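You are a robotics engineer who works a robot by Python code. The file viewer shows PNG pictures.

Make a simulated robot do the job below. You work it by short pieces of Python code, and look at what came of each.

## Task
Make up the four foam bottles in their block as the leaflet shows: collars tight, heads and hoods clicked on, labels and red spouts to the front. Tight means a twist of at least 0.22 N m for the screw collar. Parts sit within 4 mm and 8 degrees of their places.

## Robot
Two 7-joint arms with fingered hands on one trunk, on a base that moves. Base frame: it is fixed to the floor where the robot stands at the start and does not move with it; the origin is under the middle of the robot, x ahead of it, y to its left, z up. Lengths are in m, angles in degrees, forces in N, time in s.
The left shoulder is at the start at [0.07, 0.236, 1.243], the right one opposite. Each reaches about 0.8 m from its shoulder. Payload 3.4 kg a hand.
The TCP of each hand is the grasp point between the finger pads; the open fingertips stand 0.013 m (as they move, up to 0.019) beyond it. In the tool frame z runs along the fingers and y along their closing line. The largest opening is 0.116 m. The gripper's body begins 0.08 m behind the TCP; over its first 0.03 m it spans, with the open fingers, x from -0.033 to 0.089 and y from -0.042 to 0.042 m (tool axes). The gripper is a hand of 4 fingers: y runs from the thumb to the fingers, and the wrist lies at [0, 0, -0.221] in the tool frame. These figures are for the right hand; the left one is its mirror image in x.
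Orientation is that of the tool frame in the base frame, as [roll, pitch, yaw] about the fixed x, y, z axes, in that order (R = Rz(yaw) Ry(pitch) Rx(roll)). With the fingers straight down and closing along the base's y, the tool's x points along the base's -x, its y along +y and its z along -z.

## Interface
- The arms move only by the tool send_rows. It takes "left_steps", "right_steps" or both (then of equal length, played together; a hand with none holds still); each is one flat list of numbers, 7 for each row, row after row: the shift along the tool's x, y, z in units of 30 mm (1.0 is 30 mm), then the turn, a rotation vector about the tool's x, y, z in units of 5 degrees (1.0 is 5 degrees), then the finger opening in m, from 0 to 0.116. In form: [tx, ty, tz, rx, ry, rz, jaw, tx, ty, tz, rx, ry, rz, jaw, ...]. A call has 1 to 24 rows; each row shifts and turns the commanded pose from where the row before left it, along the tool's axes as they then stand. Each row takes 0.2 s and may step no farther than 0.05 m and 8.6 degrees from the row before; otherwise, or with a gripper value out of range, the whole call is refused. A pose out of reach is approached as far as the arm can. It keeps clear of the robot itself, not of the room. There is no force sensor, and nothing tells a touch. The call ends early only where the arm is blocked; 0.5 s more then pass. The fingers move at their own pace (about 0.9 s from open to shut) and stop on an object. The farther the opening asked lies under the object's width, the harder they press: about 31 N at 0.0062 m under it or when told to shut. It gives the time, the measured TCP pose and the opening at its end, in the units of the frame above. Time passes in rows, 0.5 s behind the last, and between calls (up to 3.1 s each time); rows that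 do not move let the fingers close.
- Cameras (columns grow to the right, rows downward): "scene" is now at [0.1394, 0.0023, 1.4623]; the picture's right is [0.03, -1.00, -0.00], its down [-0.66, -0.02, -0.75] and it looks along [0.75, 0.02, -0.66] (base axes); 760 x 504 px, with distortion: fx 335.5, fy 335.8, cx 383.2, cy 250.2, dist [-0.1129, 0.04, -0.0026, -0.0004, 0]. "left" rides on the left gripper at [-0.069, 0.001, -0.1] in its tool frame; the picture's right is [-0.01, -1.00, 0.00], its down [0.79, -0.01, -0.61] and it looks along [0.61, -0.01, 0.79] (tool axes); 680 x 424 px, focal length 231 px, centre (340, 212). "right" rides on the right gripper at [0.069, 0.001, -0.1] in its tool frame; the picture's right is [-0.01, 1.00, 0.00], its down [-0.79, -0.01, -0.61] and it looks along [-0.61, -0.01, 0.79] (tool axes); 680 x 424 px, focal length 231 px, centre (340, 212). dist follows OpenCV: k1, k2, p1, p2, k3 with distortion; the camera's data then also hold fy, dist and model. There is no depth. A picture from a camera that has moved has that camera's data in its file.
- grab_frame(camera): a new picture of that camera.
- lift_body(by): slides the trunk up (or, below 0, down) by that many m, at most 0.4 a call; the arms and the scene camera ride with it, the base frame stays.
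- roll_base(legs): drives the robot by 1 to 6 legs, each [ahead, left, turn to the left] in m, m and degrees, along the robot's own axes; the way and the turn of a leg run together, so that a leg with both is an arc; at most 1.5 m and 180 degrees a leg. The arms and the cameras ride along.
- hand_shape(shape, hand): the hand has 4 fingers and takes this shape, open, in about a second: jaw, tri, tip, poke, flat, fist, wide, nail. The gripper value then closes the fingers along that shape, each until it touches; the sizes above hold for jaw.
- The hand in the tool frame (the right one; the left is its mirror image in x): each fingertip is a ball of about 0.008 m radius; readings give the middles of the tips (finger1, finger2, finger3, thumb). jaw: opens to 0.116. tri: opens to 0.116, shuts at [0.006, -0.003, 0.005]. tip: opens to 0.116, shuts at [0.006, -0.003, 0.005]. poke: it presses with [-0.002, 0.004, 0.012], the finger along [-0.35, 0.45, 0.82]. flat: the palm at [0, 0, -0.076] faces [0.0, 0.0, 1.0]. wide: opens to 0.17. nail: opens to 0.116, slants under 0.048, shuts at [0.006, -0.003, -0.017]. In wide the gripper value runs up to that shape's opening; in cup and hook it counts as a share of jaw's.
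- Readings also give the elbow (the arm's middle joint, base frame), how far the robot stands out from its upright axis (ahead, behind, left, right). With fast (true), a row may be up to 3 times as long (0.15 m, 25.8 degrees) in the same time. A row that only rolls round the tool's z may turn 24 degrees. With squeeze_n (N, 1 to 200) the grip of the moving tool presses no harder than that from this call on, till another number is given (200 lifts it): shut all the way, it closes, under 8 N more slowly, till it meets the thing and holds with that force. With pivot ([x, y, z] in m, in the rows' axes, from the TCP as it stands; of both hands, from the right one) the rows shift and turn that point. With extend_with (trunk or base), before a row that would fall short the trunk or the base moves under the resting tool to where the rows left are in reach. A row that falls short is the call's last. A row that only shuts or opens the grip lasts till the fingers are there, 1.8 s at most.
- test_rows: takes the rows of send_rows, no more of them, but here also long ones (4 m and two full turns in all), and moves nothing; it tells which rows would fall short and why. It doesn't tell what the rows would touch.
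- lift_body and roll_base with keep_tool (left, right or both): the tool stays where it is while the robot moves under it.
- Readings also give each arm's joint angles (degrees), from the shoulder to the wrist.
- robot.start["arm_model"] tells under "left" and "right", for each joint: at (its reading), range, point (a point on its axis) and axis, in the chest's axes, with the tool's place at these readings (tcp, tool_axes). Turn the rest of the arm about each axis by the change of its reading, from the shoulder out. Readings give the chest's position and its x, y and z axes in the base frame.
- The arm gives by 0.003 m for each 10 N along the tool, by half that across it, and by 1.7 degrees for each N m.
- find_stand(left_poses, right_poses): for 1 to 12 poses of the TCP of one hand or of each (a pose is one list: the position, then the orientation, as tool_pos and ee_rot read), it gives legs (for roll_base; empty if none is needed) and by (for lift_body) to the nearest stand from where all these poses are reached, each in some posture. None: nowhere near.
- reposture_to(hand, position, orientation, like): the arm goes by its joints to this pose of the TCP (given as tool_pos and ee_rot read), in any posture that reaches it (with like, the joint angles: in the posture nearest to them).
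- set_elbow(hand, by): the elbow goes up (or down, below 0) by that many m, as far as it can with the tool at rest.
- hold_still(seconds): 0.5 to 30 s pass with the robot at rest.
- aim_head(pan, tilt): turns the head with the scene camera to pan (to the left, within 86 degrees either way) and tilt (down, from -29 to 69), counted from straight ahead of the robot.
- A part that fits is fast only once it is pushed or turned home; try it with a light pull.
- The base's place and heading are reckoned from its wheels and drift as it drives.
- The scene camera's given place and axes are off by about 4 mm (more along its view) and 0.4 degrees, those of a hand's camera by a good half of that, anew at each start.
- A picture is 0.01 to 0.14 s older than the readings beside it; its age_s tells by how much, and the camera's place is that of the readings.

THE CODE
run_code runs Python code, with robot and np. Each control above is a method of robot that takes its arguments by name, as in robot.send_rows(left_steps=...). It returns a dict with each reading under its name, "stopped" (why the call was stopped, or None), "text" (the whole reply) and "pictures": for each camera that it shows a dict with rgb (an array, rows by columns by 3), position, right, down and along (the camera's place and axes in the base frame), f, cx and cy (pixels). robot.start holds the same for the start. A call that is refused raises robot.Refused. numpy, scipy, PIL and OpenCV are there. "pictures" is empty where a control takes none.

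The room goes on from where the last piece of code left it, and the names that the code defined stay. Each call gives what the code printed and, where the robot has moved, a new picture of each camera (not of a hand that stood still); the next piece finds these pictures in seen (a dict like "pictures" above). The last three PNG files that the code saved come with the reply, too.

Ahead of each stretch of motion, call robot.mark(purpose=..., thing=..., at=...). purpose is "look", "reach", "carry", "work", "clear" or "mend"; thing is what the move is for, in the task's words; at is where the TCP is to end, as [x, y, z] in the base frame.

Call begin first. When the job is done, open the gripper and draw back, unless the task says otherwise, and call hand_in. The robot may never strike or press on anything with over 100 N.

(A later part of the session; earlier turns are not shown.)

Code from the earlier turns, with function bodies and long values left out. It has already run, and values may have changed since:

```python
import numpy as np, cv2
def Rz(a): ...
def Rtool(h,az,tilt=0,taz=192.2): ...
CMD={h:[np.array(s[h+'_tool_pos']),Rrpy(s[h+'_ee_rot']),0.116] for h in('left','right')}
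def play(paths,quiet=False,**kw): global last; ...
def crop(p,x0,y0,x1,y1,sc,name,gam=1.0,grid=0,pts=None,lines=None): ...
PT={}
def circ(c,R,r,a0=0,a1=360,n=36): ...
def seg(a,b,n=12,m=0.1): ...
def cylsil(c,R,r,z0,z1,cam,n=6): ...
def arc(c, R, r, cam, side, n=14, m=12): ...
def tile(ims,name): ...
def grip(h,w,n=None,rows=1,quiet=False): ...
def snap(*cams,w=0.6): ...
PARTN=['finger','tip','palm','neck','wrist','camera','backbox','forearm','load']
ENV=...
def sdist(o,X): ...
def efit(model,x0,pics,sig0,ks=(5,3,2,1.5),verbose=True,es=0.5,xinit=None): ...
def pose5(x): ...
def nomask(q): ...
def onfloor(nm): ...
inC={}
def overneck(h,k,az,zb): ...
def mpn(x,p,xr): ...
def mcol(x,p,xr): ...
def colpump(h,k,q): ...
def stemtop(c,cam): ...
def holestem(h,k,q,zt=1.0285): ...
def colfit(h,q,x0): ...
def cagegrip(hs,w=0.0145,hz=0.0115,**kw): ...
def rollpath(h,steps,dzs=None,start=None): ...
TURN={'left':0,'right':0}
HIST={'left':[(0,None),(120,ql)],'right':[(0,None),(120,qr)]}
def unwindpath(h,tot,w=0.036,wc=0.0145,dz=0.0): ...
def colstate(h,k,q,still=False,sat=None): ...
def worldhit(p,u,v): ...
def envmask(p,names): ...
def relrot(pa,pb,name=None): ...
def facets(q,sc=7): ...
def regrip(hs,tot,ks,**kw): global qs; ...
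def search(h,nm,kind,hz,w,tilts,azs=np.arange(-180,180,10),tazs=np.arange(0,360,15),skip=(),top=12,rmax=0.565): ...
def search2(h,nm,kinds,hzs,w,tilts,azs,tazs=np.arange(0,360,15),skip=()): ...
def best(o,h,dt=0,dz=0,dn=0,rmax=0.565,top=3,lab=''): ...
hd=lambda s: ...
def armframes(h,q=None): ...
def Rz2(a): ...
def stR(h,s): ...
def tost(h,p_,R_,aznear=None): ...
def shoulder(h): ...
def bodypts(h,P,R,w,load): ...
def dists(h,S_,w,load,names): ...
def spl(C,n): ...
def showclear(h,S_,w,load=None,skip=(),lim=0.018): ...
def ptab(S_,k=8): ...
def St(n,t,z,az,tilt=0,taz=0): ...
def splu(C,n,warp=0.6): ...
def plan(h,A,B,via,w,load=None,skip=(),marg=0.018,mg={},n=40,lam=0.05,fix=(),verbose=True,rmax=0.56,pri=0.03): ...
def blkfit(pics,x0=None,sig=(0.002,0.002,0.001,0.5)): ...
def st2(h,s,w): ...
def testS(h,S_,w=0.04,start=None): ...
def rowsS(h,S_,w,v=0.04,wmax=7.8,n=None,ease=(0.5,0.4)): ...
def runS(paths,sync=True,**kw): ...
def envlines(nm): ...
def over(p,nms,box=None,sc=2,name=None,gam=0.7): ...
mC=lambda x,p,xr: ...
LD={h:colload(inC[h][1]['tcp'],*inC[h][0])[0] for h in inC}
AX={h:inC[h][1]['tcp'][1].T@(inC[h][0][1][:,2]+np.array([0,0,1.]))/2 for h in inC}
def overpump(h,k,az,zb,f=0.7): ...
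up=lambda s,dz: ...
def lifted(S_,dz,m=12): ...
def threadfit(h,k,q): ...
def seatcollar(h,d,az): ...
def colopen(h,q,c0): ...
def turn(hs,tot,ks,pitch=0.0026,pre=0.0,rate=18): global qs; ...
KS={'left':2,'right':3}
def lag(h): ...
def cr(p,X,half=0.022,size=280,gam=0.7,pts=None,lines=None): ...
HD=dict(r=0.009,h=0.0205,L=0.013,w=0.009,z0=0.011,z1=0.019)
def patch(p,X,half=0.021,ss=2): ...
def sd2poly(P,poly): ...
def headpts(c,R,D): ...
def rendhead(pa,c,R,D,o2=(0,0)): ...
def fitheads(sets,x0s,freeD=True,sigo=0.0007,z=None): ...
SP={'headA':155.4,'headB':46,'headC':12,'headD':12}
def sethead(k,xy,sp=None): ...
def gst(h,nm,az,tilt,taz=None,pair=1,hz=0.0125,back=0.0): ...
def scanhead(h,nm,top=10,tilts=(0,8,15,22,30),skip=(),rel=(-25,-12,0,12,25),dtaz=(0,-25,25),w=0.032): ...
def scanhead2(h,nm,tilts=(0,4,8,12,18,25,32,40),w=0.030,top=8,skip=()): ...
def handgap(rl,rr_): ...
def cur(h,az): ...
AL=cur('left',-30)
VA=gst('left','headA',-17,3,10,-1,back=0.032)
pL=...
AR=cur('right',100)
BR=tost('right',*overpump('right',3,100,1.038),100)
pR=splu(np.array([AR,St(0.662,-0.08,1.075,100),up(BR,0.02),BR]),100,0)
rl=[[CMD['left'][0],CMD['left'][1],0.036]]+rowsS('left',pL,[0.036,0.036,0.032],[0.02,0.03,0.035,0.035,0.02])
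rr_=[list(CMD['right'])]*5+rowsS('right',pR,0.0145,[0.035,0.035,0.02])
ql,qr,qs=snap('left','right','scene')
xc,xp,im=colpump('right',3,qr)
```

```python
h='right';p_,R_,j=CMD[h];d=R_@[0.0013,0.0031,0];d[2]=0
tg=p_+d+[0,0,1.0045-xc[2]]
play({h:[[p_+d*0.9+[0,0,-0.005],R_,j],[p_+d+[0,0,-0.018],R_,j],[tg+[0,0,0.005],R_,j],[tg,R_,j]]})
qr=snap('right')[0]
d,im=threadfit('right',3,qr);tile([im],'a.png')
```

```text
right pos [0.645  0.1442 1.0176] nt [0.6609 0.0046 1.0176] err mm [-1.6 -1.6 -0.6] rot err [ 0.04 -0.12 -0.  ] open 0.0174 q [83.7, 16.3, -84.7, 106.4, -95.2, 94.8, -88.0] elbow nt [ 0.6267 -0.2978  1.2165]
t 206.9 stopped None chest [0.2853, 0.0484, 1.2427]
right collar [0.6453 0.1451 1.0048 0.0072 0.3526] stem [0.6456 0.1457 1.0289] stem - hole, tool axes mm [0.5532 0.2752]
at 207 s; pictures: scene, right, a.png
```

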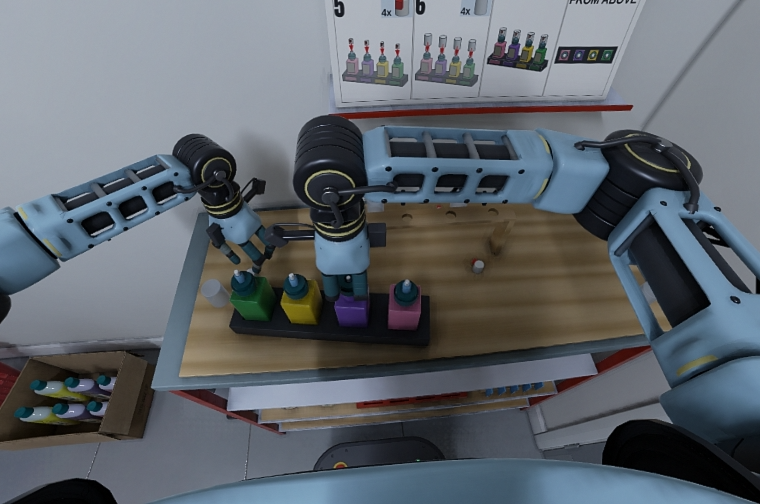

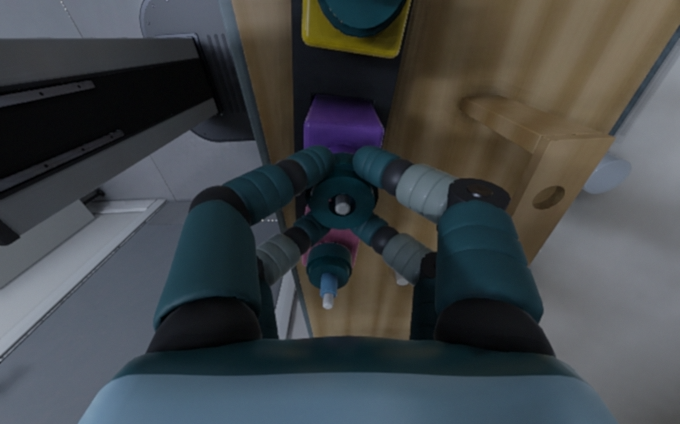

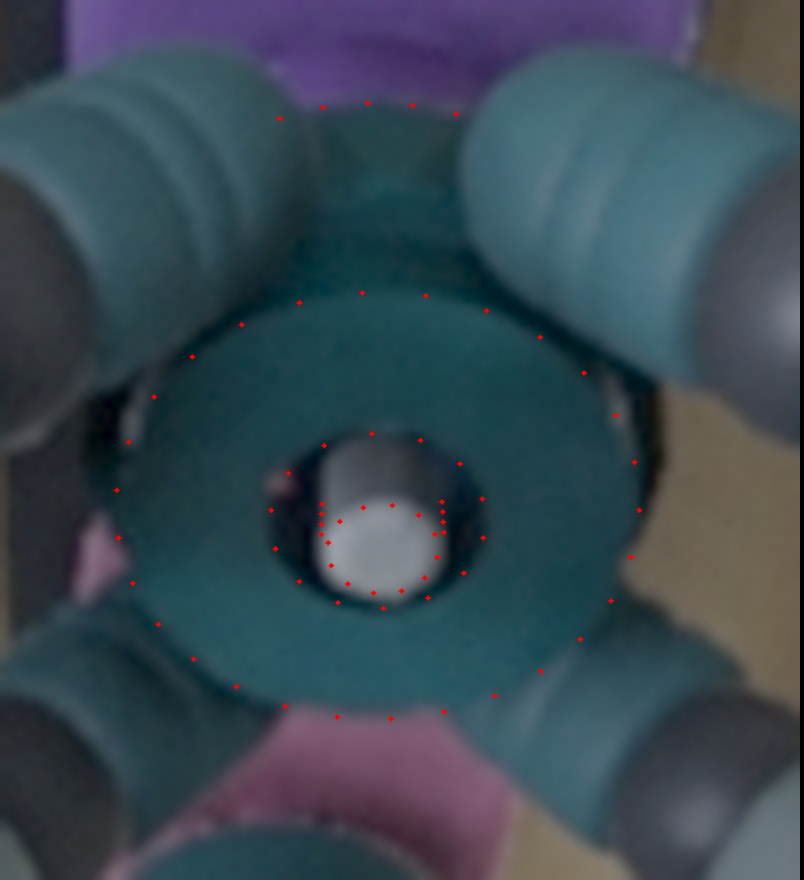

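```python
h='right';p_,R_,j=CMD[h];(c,_),q=inC[h];dd=np.r_[d[:2]*0.8,0];tg=p_+dd+[0,0,0.9972-c[2]];R2=Rtool(h,100)
cxy=c[:2]+d[:2]+(CMD[h][0]-q['tcp'][0])[:2];p2=np.r_[cxy,1.002]
play({h:[[p_+dd+[0,0,-0.004],R_,j],[tg,R_,j],[tg,R_,0.034],[p2,R2,0.034]]})
qr=snap('right')[0]
tile([colopen('right',qr,np.r_[c[:2]+d[:2],0.9905])],'a.png')
```

```text
right pos [0.6434 0.145  1.0019] nt [0.6595 0.0058 1.0019] err mm [-2.9 -1.2 -0.1] rot err [ 0.33 -0.14 -0.  ] open 0.0343 q [82.4, 16.4, -86.3, 106.4, -97.0, 93.2, -88.0] elbow nt [ 0.624  -0.3006  1.208 ]
t 208.8 stopped None chest [0.2853, 0.0484, 1.2427]
fit [0.6454 0.1449 0.9898] 
 sd [0.0001 0.0002 0.0003] n 43 med res px 0.51
in tool [-0.9  0.2 12.3] stem above top 16.8
at 209 s; pictures: scene, right, a.png
```

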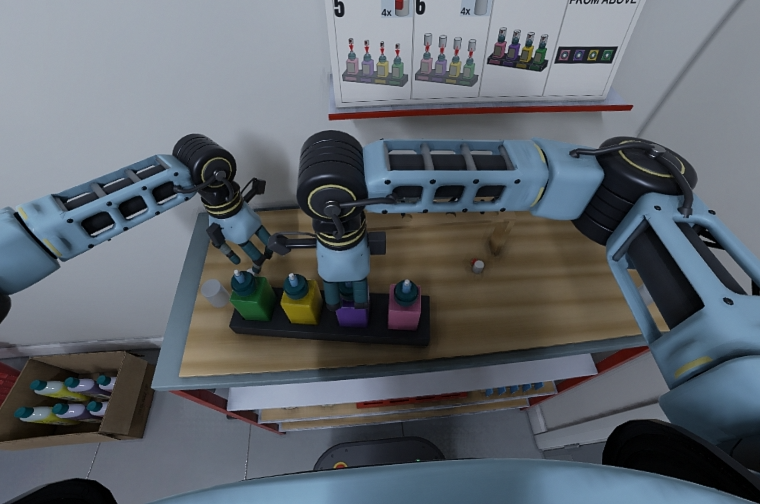

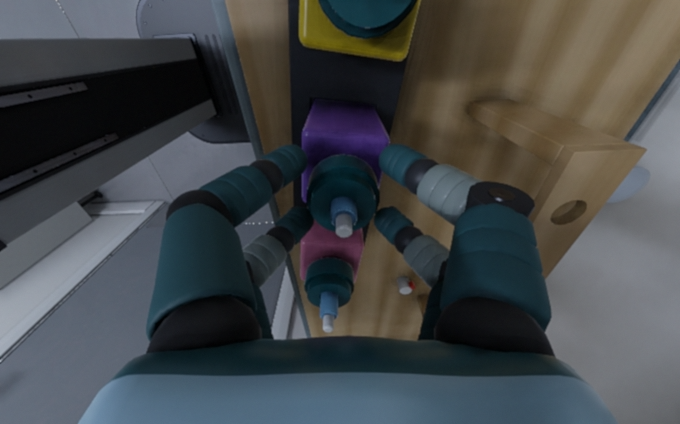

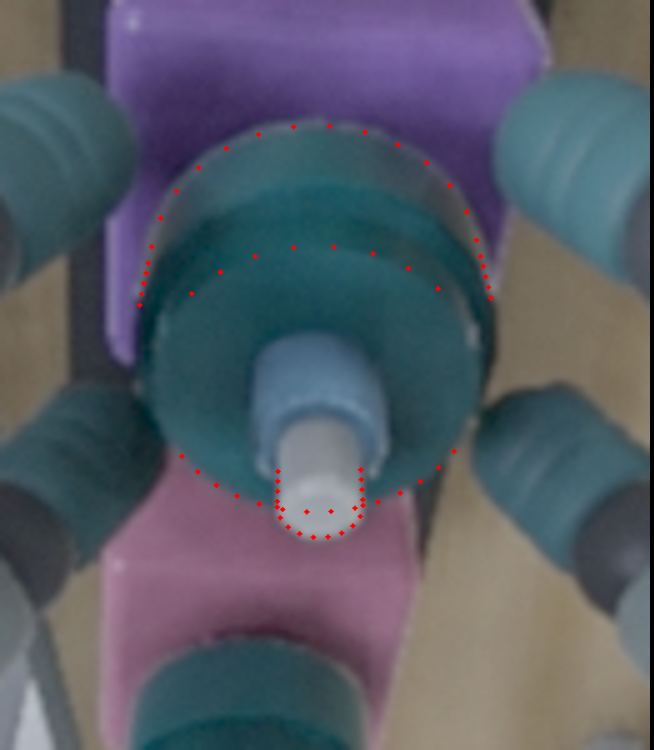

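```python
robot.mark(purpose='work',thing='screw collar on the purple bottle',at=[float(x) for x in CMD['right'][0]])
cagegrip(['right'],hz=0.0105)
TURN['right']=0;HIST['right']=[]
q=snap('right')[0];HIST['right'].append((0,q));inC['right']=((CMD['right'][0]+[0,0,-0.0105],np.eye(3)),q);colstate('right',3,q,True)
pp=rollpath('right',[30]*11);handgap([list(CMD['left'])],pp)
turn(['right'],250,KS,pre=0.0004)
```

```text
right pos [0.6442 0.145  0.9991] nt [0.6603 0.0056 0.9991] err mm [-2.5 -0.4 -1.1] rot err [ 0.23 -0.16 -0.  ] open 0.0191 q [82.2, 16.4, -86.5, 106.2, -97.2, 93.0, -88.2] elbow nt [ 0.6267 -0.3021  1.2074]
t 210.3 stopped None chest [0.2853, 0.0483, 1.2426]
right [[0.0188, 0.0116, 0.0026], [-0.0188, 0.0121, 0.0041], [-0.0189, -0.014, 0.0031], [0.0198, -0.013, 0.0024]]
right collar top [0.6454 0.1447 1.0119] in tool [-0.6 -0.4  8.7] stem tip z 1.0287 stem above top mm 16.7
hand gap mm [107 116 132 135 132 143 146 141 132 135 132]
right pos [0.6452 0.1449 0.9971] nt [0.6612 0.0053 0.9971] err mm [-1.5 -0.5 -0.9] rot err [-0.07 -0.27 -0.  ] open 0.0186 q [72.9, 15.0, -78.6, 105.9, -104.6, 101.0, 160.2] elbow nt [ 0.6163 -0.296   1.1658]
t 214.0 stopped None chest [0.2868, 0.0483, 1.2438]
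right 250 [[0.0188, 0.0116, 0.0026], [-0.0188, 0.0121, 0.0041], [-0.0189, -0.014, 0.0031], [0.0184, -0.0139, 0.0029]]
right collar top [0.6467 0.1443 1.0101] in tool [-0.4 -1.   8.4] stem tip z 1.0293 stem above top mm 19.1
   cam-based yaw err [-0.11 -0.11 -0.21]
at 214 s; pictures: scene, right, a.png
```

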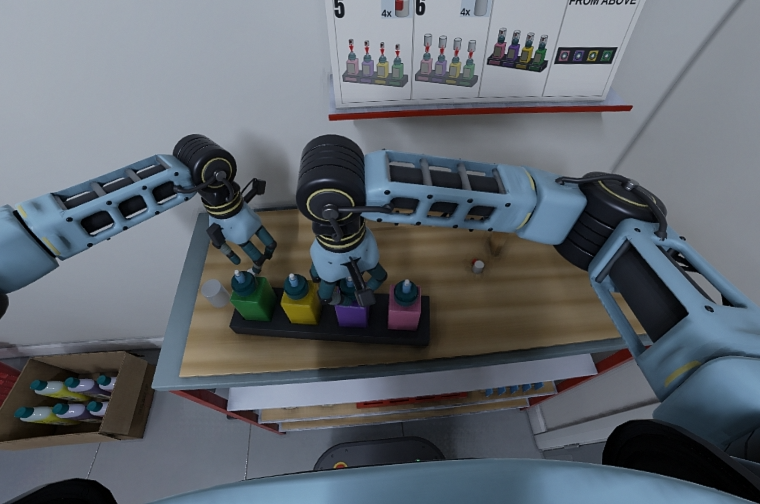

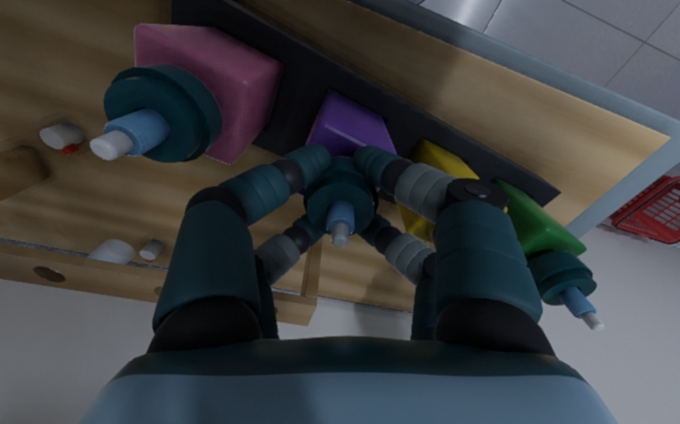

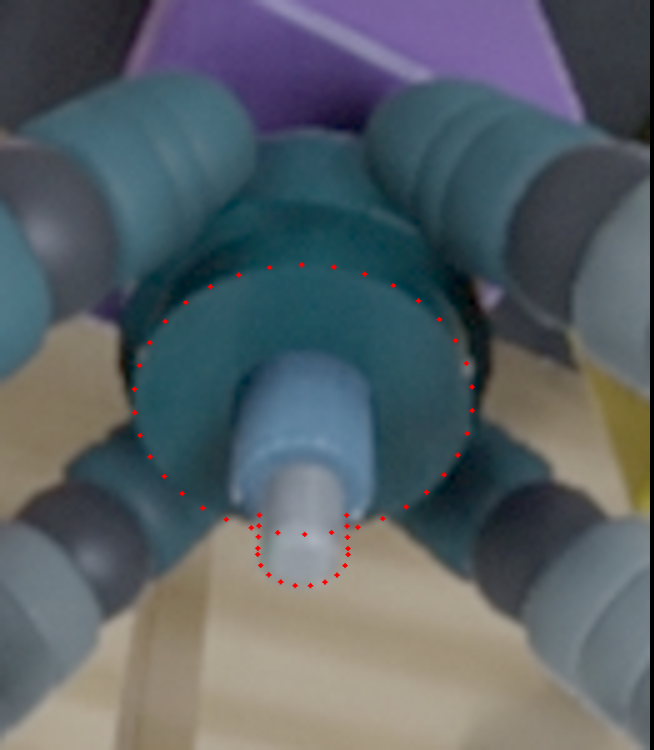

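```python
regrip(['right'],320,KS)
turn(['right'],320,KS,pitch=0.0023)
```

```text
right pos [0.6456 0.1446 0.9971] nt [0.6616 0.0049 0.9971] err mm [-1.1 -0.8 -0.9] rot err [ 0.2  -0.04 -0.2 ] open 0.0191 q [86.1, 16.5, -90.6, 106.2, -94.3, 89.2, -157.9] elbow nt [ 0.6276 -0.3018  1.2232]
t 219.5 stopped None chest [0.2872, 0.0483, 1.2437]
right 250 [[0.0193, 0.0141, 0.0035], [-0.0188, 0.0121, 0.0041], [-0.0188, -0.0133, 0.0025], [0.0186, -0.0138, 0.0024]]
right collar top [0.646  0.1449 1.0103] in tool [ 0.1 -0.1  8.1] stem tip z 1.0292 stem above top mm 18.9
right pos [0.6444 0.1433 0.9958] nt [0.6601 0.0039 0.9958] err mm [-2.3 -2.1 -0.2] rot err [0.09 0.05 0.3 ] open 0.0198 q [73.2, 15.4, -78.8, 106.1, -104.2, 100.4, 159.8] elbow nt [ 0.6185 -0.2926  1.173 ]
t 223.9 stopped None chest [0.2858, 0.0488, 1.2425]
right 570 [[0.0187, 0.0134, 0.0031], [-0.0193, 0.0119, 0.0022], [-0.0188, -0.0133, 0.0025], [0.0186, -0.0132, 0.0028]]
right collar top [0.6454 0.144  1.0094] in tool [ 0.7 -0.6  7.4] stem tip z 1.0307 stem above top mm 21.3
   cam-based yaw err [ 0.14 -0.07  0.25]
at 224 s; pictures: scene, b.png, a.png
```

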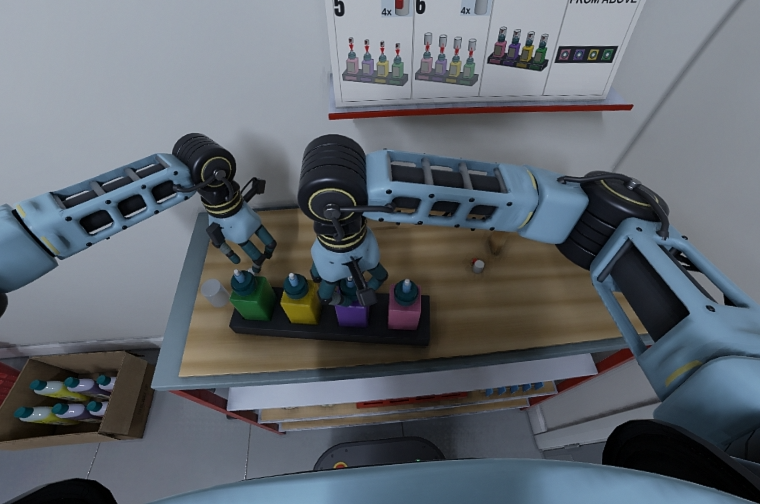

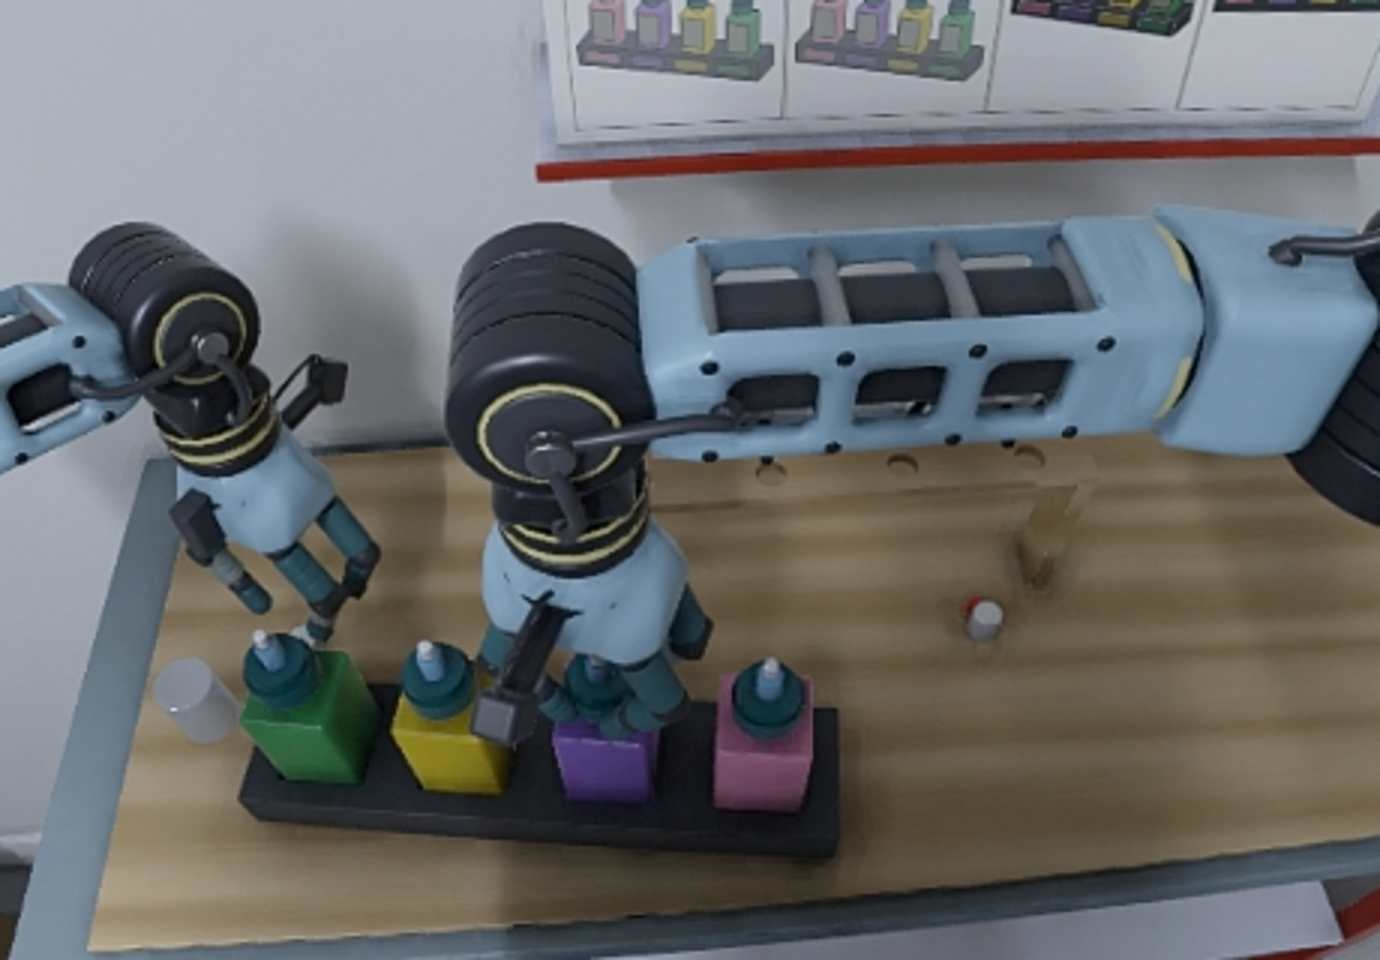

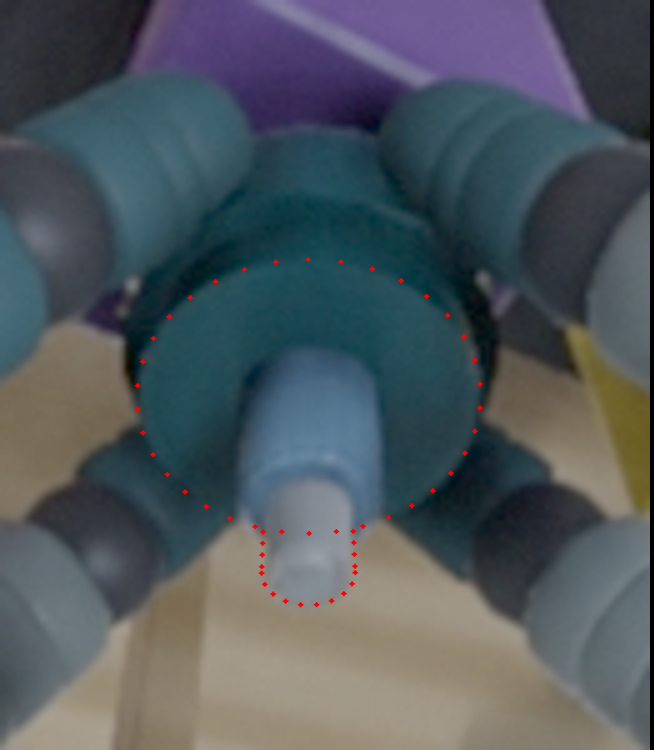

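```python
regrip(['right'],225,KS)
robot.mark(purpose='work',thing='tighten screw collar on the purple bottle',at=[float(x) for x in CMD['right'][0]])
turn(['right'],150,KS,pitch=0.0012);print('lag',lag('right'))
```

```text
right pos [0.6444 0.1438 0.996 ] nt [0.6602 0.0044 0.996 ] err mm [-2.3 -1.6  0. ] rot err [-0.1   0.03 -0.2 ] open 0.0227 q [83.8, 16.3, -88.5, 105.9, -96.0, 91.3, -63.1] elbow nt [ 0.6228 -0.2974  1.2149]
t 228.7 stopped None chest [0.286, 0.0485, 1.2425]
right 570 [[0.0187, 0.0135, 0.0012], [-0.0188, 0.0105, 0.0021], [-0.0183, -0.0137, 0.0022], [0.0196, -0.0128, 0.0009]]
right collar top [0.6456 0.1458 1.008 ] in tool [ 0.9 -0.4  8.6] stem tip z 1.0291 stem above top mm 21.1
right pos [0.6445 0.1436 0.9956] nt [0.6603 0.0042 0.9956] err mm [-2.2 -1.8  0.1] rot err [-0.03  0.1  -0.1 ] open 0.0229 q [78.3, 16.1, -83.5, 105.9, -100.2, 96.0, 86.0] elbow nt [ 0.6228 -0.2957  1.1901]
t 231.2 stopped None chest [0.2856, 0.0487, 1.2425]
right 720 [[0.0187, 0.0135, 0.0012], [-0.0188, 0.0105, 0.0021], [-0.0183, -0.0137, 0.0022], [0.0196, -0.0128, 0.0009]]
right collar top [0.647  0.1438 1.0081] in tool [ 1.2 -0.8  8.2] stem tip z 1.0307 stem above top mm 22.6
   cam-based yaw err [ 0.1  -0.02 -0.15]
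lag -0.12584523565617445
at 231 s; pictures: scene, right, b.png, a.png
```

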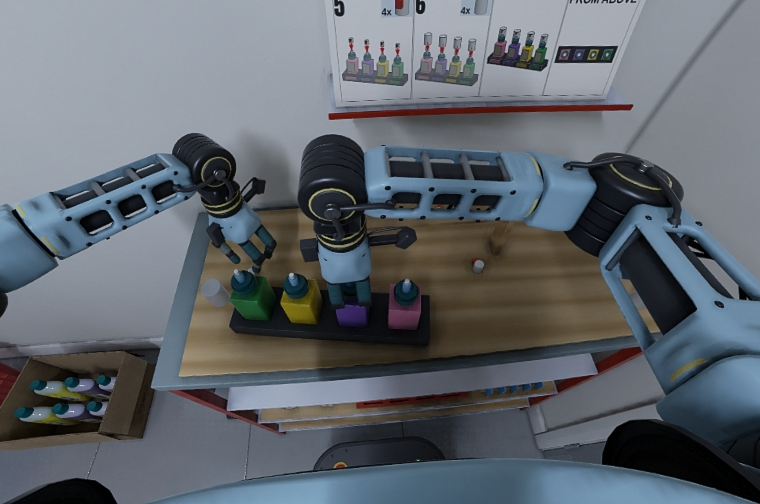

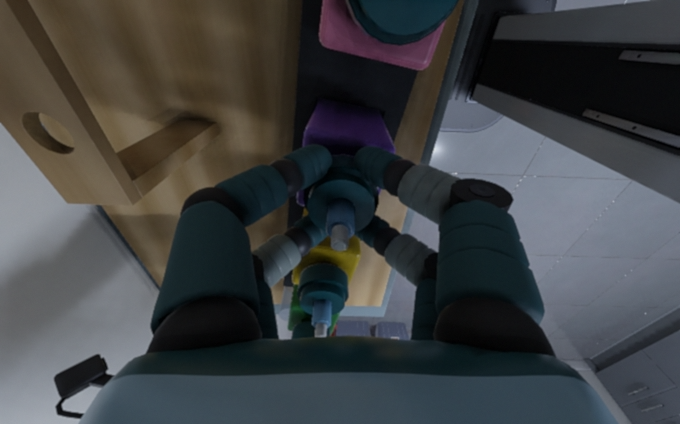

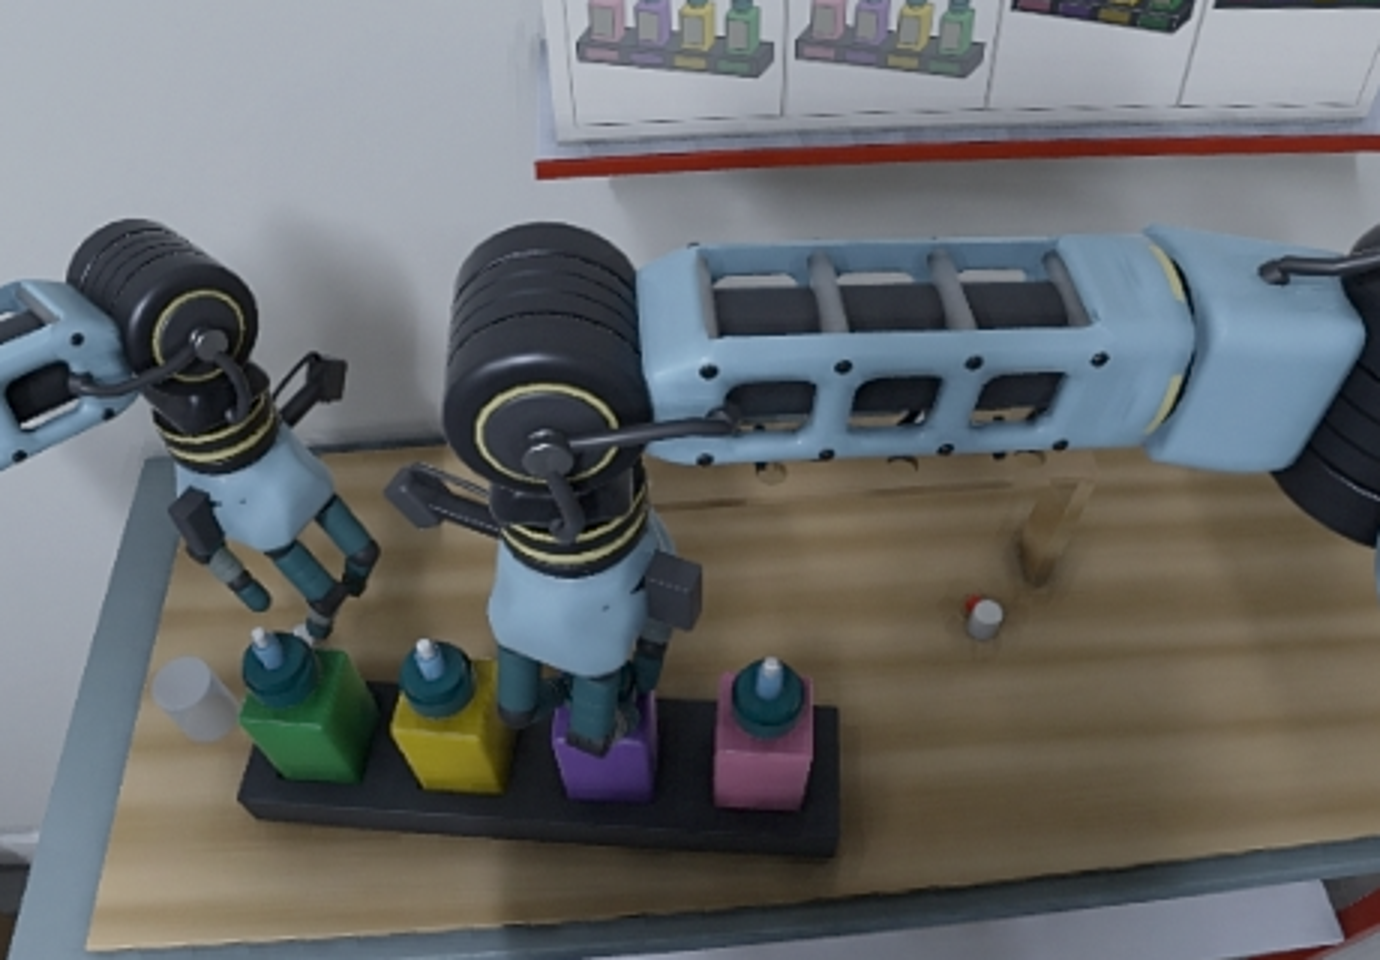

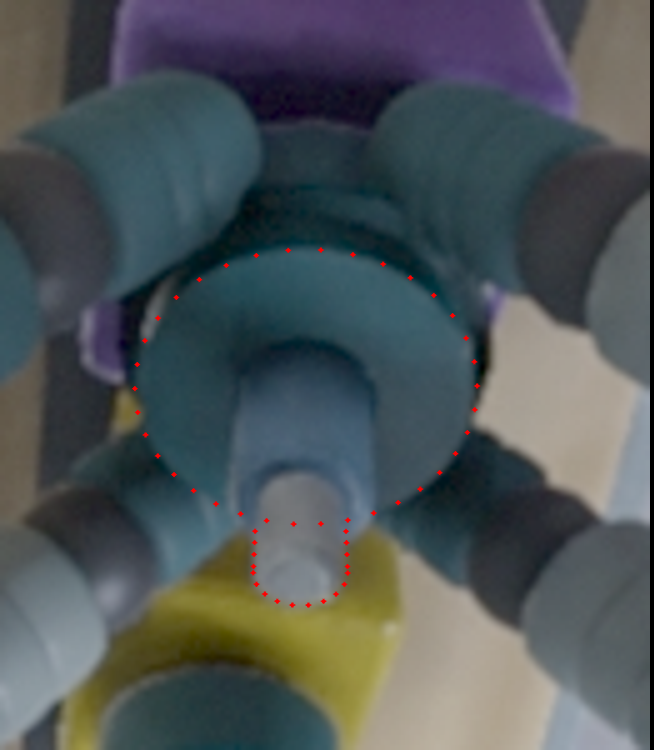

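```python
turn(['right'],26,KS,pitch=0.001);print('lag',lag('right'))
```

```text
right pos [0.6444 0.1437 0.9944] nt [0.6602 0.0043 0.9944] err mm [-2.3 -1.7 -1. ] rot err [0.04 0.2  0.6 ] open 0.0224 q [75.2, 15.6, -81.4, 105.8, -102.5, 98.0, 110.9] elbow nt [ 0.6197 -0.2955  1.1797]
t 232.3 stopped None chest [0.2859, 0.0491, 1.2455]
right 746 [[0.0187, 0.0135, 0.0012], [-0.0188, 0.0105, 0.0021], [-0.0183, -0.0137, 0.0022], [0.0207, -0.0144, 0.0016]]
right collar top [0.6458 0.144  1.0073] in tool [ 0.8 -0.6  8.6] stem tip z 1.0302 stem above top mm 22.9
   cam-based yaw err [0.06 0.22 0.59]
lag 0.5954287182120077
at 232 s; pictures: scene, right, a.png
```

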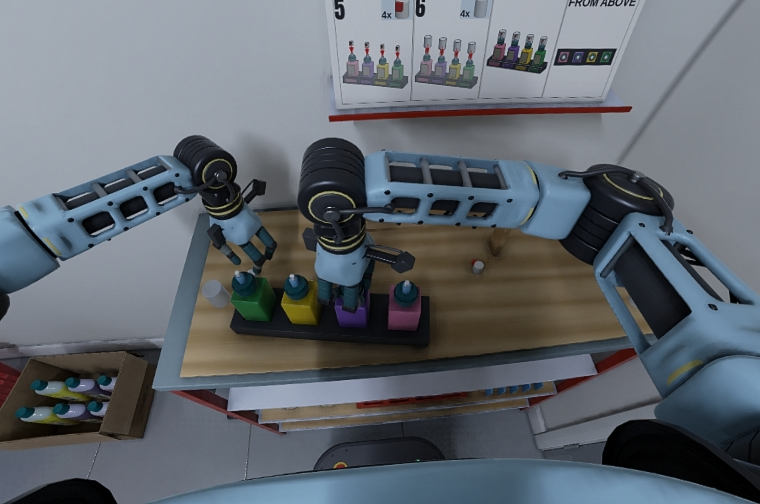

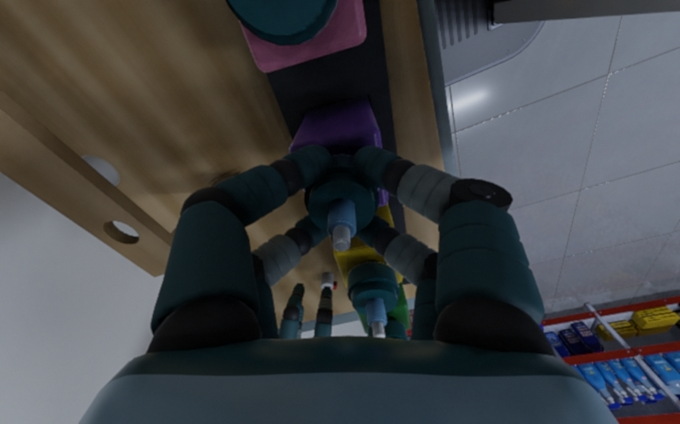

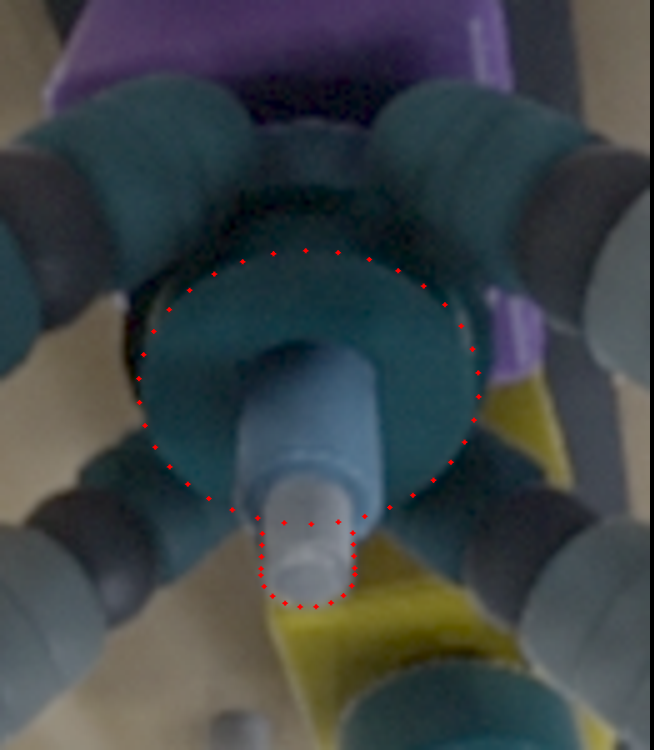

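```python
turn(['right'],10,KS,pitch=0.0);print('lag',lag('right'))
```

```text
right pos [0.6444 0.1439 0.9943] nt [0.6603 0.0045 0.9943] err mm [-2.3 -1.5 -1.1] rot err [-0.12  0.26  0.8 ] open 0.0224 q [74.7, 15.5, -80.9, 105.6, -102.9, 98.6, 120.6] elbow nt [ 0.6185 -0.2958  1.1779]
t 233.4 stopped None chest [0.2859, 0.0495, 1.2454]
right 756 [[0.0187, 0.0135, 0.0012], [-0.0188, 0.0105, 0.0021], [-0.0191, -0.0122, 0.0026], [0.0193, -0.014, 0.0008]]
right collar top [0.646  0.1441 1.0071] in tool [ 0.7 -0.5  8.7] stem tip z 1.0299 stem above top mm 22.9
   cam-based yaw err [-0.06  0.16  0.65]
lag 0.7255448946974099
at 233 s; pictures: scene, right, a.png
```

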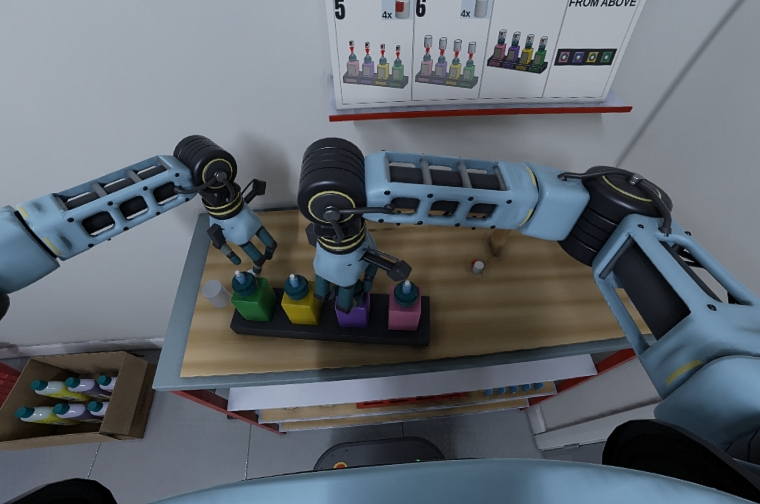

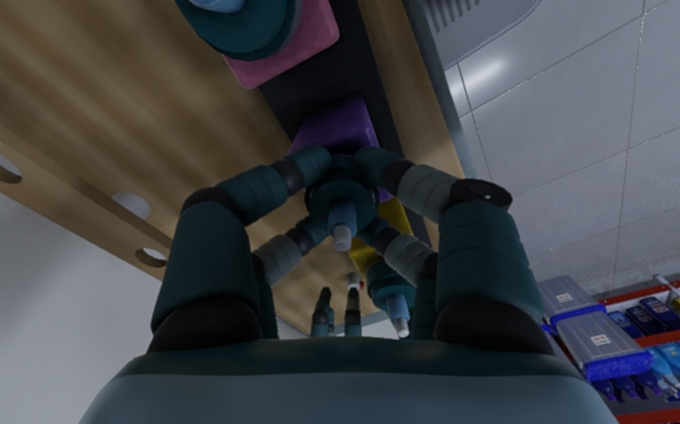

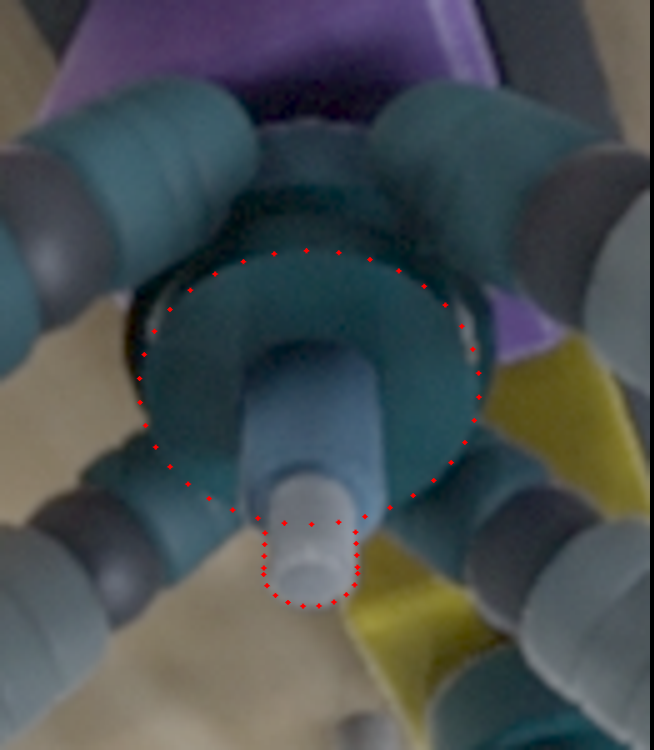

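```python
def mhead(c,R,cam,D=None,spout=True,ref=None):
    D=D or HD;z=R[:,2];m=[circ(c+z*D['h'],R,D['r'],n=28)]+cylsil(c,R,D['r'],0.001,D['h']-0.002,cam,6)+[arc(c,R,D['r'],cam,1,10,20)]
    return m
def mspout(c,R,cam,D=None):
    D=D or HD;g=lambda x,y,z:c+R@[x,y,z];w=D['w']/2
    return [seg(g(D['r']+0.001,s*w,D['z1']),g(D['L']-0.0003,s*w,D['z1']),4) for s in(-1,1)]+[seg(g(D['L'],-w*0.8,D['z1']),g(D['L'],w*0.8,D['z1']),6)]
ql=snap('left')[0]
def mD(x,p,xr):
    D=dict(HD,r=x[3],h=x[4],L=x[5],w=x[6]);c=np.r_[x[:2],0.871];R=Rz(x[2]);return mhead(c,R,p['position'],D)+mspout(c,R,p['position'],D)
x=efit(mD,np.r_[PT['headA'][:2],155,HD['r'],HD['h'],HD['L'],HD['w']],[nomask(ql)],[.002,.002,6,.0005,.001,.001,.001],ks=(4,3,2,1.5))
cr_=crop(ql,315,160,370,225,12,'a.png',0.8,pts=np.vstack([a for a,b in mD(x,ql,0)]));xA=x
qa=HIST['right'][-1][1]
robot.mark(purpose='clear',thing='screw collar on the purple bottle',at=[float(v) for v in CMD['right'][0]])
grip('right',0.036,quiet=True);qb=snap('right')[0];print('lag now',lag('right'));relrot(qb,qa,'b.png')
```

```text
fit [  0.71     0.3645 155.9206   0.0087   0.021    0.0163   0.0091] 
 sd [0.0002 0.0001 0.7595 0.0001 0.0004 0.0003 0.0003] n 65 med res px 0.43
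right tips [[0.0187, 0.0259, 0.0054], [-0.0197, 0.0262, 0.0052], [-0.0189, -0.028, 0.005], [0.0199, -0.0264, 0.0043]]
lag now -0.1515761580302638
  relrot n 29 dpos mm [-0.6  0.9 -2.3] drot deg [0.01 0.21 0.78] sd yaw 0.01
at 235 s; pictures: scene, right, a.png, b.png
```

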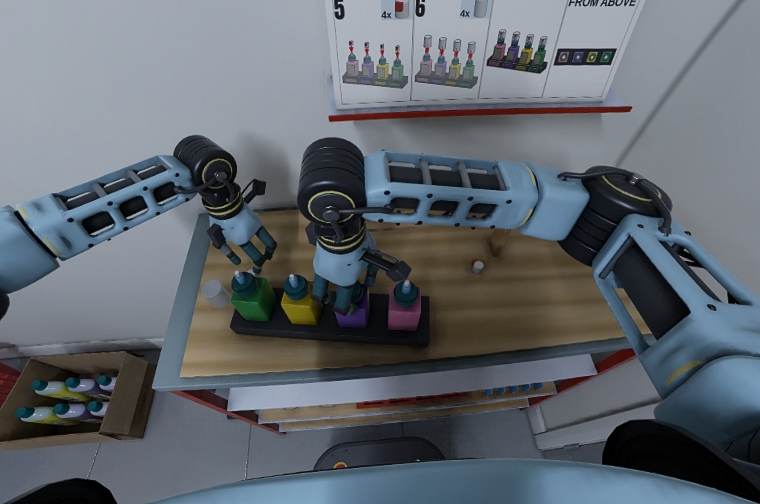

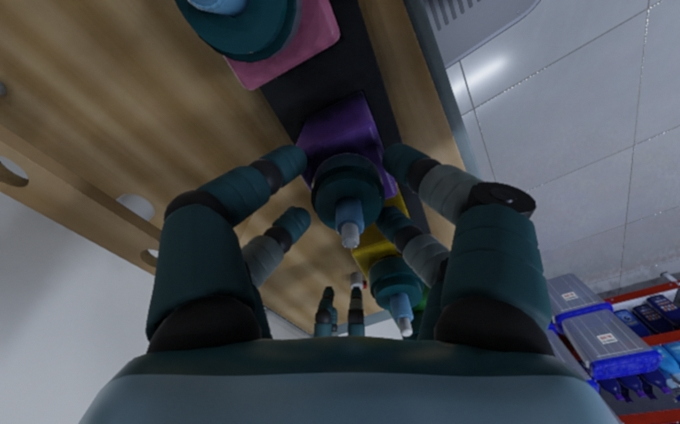

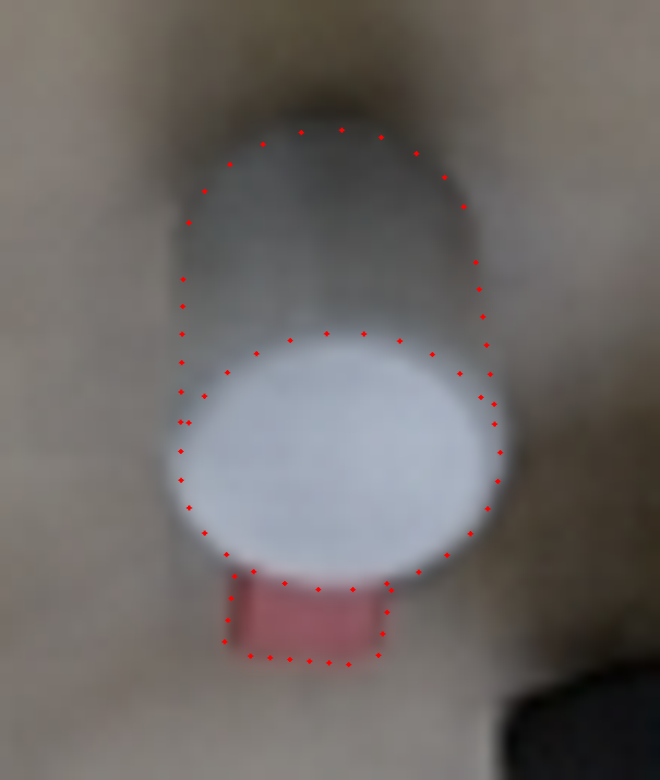

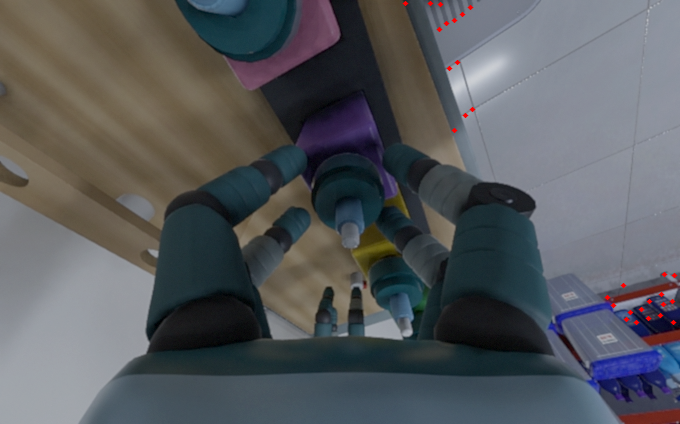

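```python
HD.update(r=0.009,h=0.0205,L=0.0155,w=0.0088,z0=0.0105,z1=0.019)
sethead('headA',[0.7098,0.3648],155.7)
c=CMD['right'][0];ENV['C3']=[('cyl',np.r_[0.645,0.145,0.9925],0.0184,0.007),('cyl',np.r_[0.645,0.145,0.996],0.016,0.0105)]
AL=cur('left',-17);GA=gst('left','headA',-17,3,10,-1,hz=0.0135);GA[:3]+=CMD['left'][0]-ql['tcp'][0]
pL=splu(np.array([AL,(AL+GA)/2,GA]),40,0);showclear('left',pL,0.031)
AR=cur('right',-111);VB=gst('right','headB',-162,4,-162,-1,hz=0.0135,back=0.035)
pR=plan('right',AR,VB,[up(AR,0.055),St(0.665,-0.04,1.085,-120),St(0.69,-0.18,1.06,-145),St(0.71,-0.24,0.98,-160,4,-162)],0.036,lam=0.015,pri=0.015,fix=(1,),mg={'P3':0.012,'C3':0.005,'purple':0.008});ptab(pR,8);testS('right',pR)
```

```text
left clear: table/tip 3@97, headA/tip 6@75, headA/finger 12@97, table/finger 13@97 | reach max 0.465
right clear: C3/tip 4@0, purple/tip 7@0, P3/tip 8@1, C3/finger 8@0, P3/finger 13@0, purple/finger 13@0, P4/tip 17@42 | reach max 0.399
   nt [0.663 0.005 0.995] az -111 tilt 0.0 taz 0
   nt [ 0.66  -0.008  1.045] az -113 tilt 0.4 taz -20
   nt [ 0.656 -0.053  1.062] az -122 tilt 1.1 taz -26
   nt [ 0.665 -0.102  1.054] az -131 tilt 1.2 taz -42
   nt [ 0.681 -0.148  1.032] az -140 tilt 1.0 taz -88
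   nt [ 0.696 -0.185  1.   ] az -148 tilt 1.6 taz -136
   nt [ 0.711 -0.218  0.964] az -155 tilt 2.7 taz -154
   nt [ 0.726 -0.249  0.923] az -162 tilt 4.0 taz -162
right every row is in reach
right fingertips at the last pose, as now bent (base frame): [[0.735, -0.072, 0.916], [0.771, -0.06, 0.919], [0.788, -0.11, 0.919], [0.751, -0.121, 0.917]]
at 235 s; pictures: scene
```

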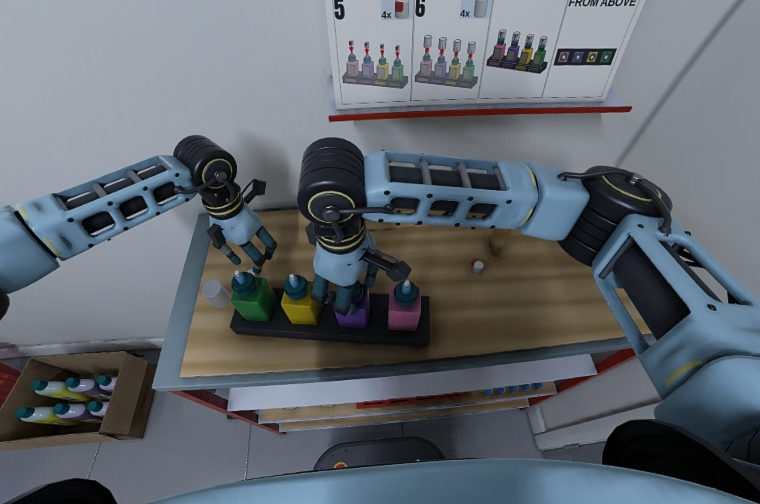

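```python
robot.mark(purpose='reach',thing='heads for the green and yellow bottles',at=[float(v) for v in VB[:3]])
pR2=pR.copy();pR2[:,2]+=0.008*np.sin(np.pi*np.clip(np.linspace(0,1,len(pR))/0.6,0,1))
play({'left':rowsS('left',pL,0.031,0.012),'right':rowsS('right',pR2,[0.036,0.036,0.031],[0.022,0.03,0.04,0.04,0.025])})
ql,qr,qs=snap('left','right','scene')
def headfit(q,xy,sp,sig=(.002,.002,.001,5),z=0.871,mask=None):
    md=lambda x,p,xr:mhead(x[:3],Rz(x[3]),p['position'])+mspout(x[:3],Rz(x[3]),p['position'])
    x=efit(md,np.r_[xy[:2],z,sp],[mask or nomask(q)],sig,ks=(5,4,3,2,1.5));return x,cr(q,x[:3]+[0,0,0.01],size=600,pts=np.vstack([a for a,b in md(x,q,0)]))
xA,i1=headfit(ql,PT['headA'],SP['headA']);xB,i2=headfit(qr,PT['headB'],SP['headB']);tile([i1,i2],'a.png')
print('A pinch point in tool',(xA[:3]+[0,0,0.0135]-ql['tcp'][0])@ql['tcp'][1]*1000)
```

```text
left pos [0.7261 0.3594 0.8879] nt [0.7857 0.1978 0.8879] err mm [-2.5 -0.2 -0.5] rot err [0.19 0.07 0.02] open 0.0314 q [74.0, 42.5, -92.1, 86.2, -99.4, 78.6, -74.3] elbow nt [0.5687 0.3864 1.1855]
right pos [ 0.7606 -0.0892  0.9227] nt [ 0.7246 -0.2479  0.9227] err mm [-1.6  0.4  0.1] rot err [ 0.16 -0.16  0.11] open 0.0318 q [66.9, 60.9, -82.9, 113.9, -108.8, 79.5, 138.0] elbow nt [ 0.5024 -0.4763  1.1936]
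t 238.6 stopped None chest [0.2855, 0.0472, 1.2498]
fit [  0.7102   0.3644   0.8713 155.914 ] 
 sd [0.0004 0.0001 0.0004 0.6752] n 64 med res px 0.47
fit [ 0.7819 -0.0819  0.8732 47.2471] 
 sd [0.0004 0.0002 0.0006 0.8331] n 63 med res px 0.27
A pinch point in tool [18.2104 -0.1358  4.4759]
at 239 s; pictures: scene, right, left, a.png
```

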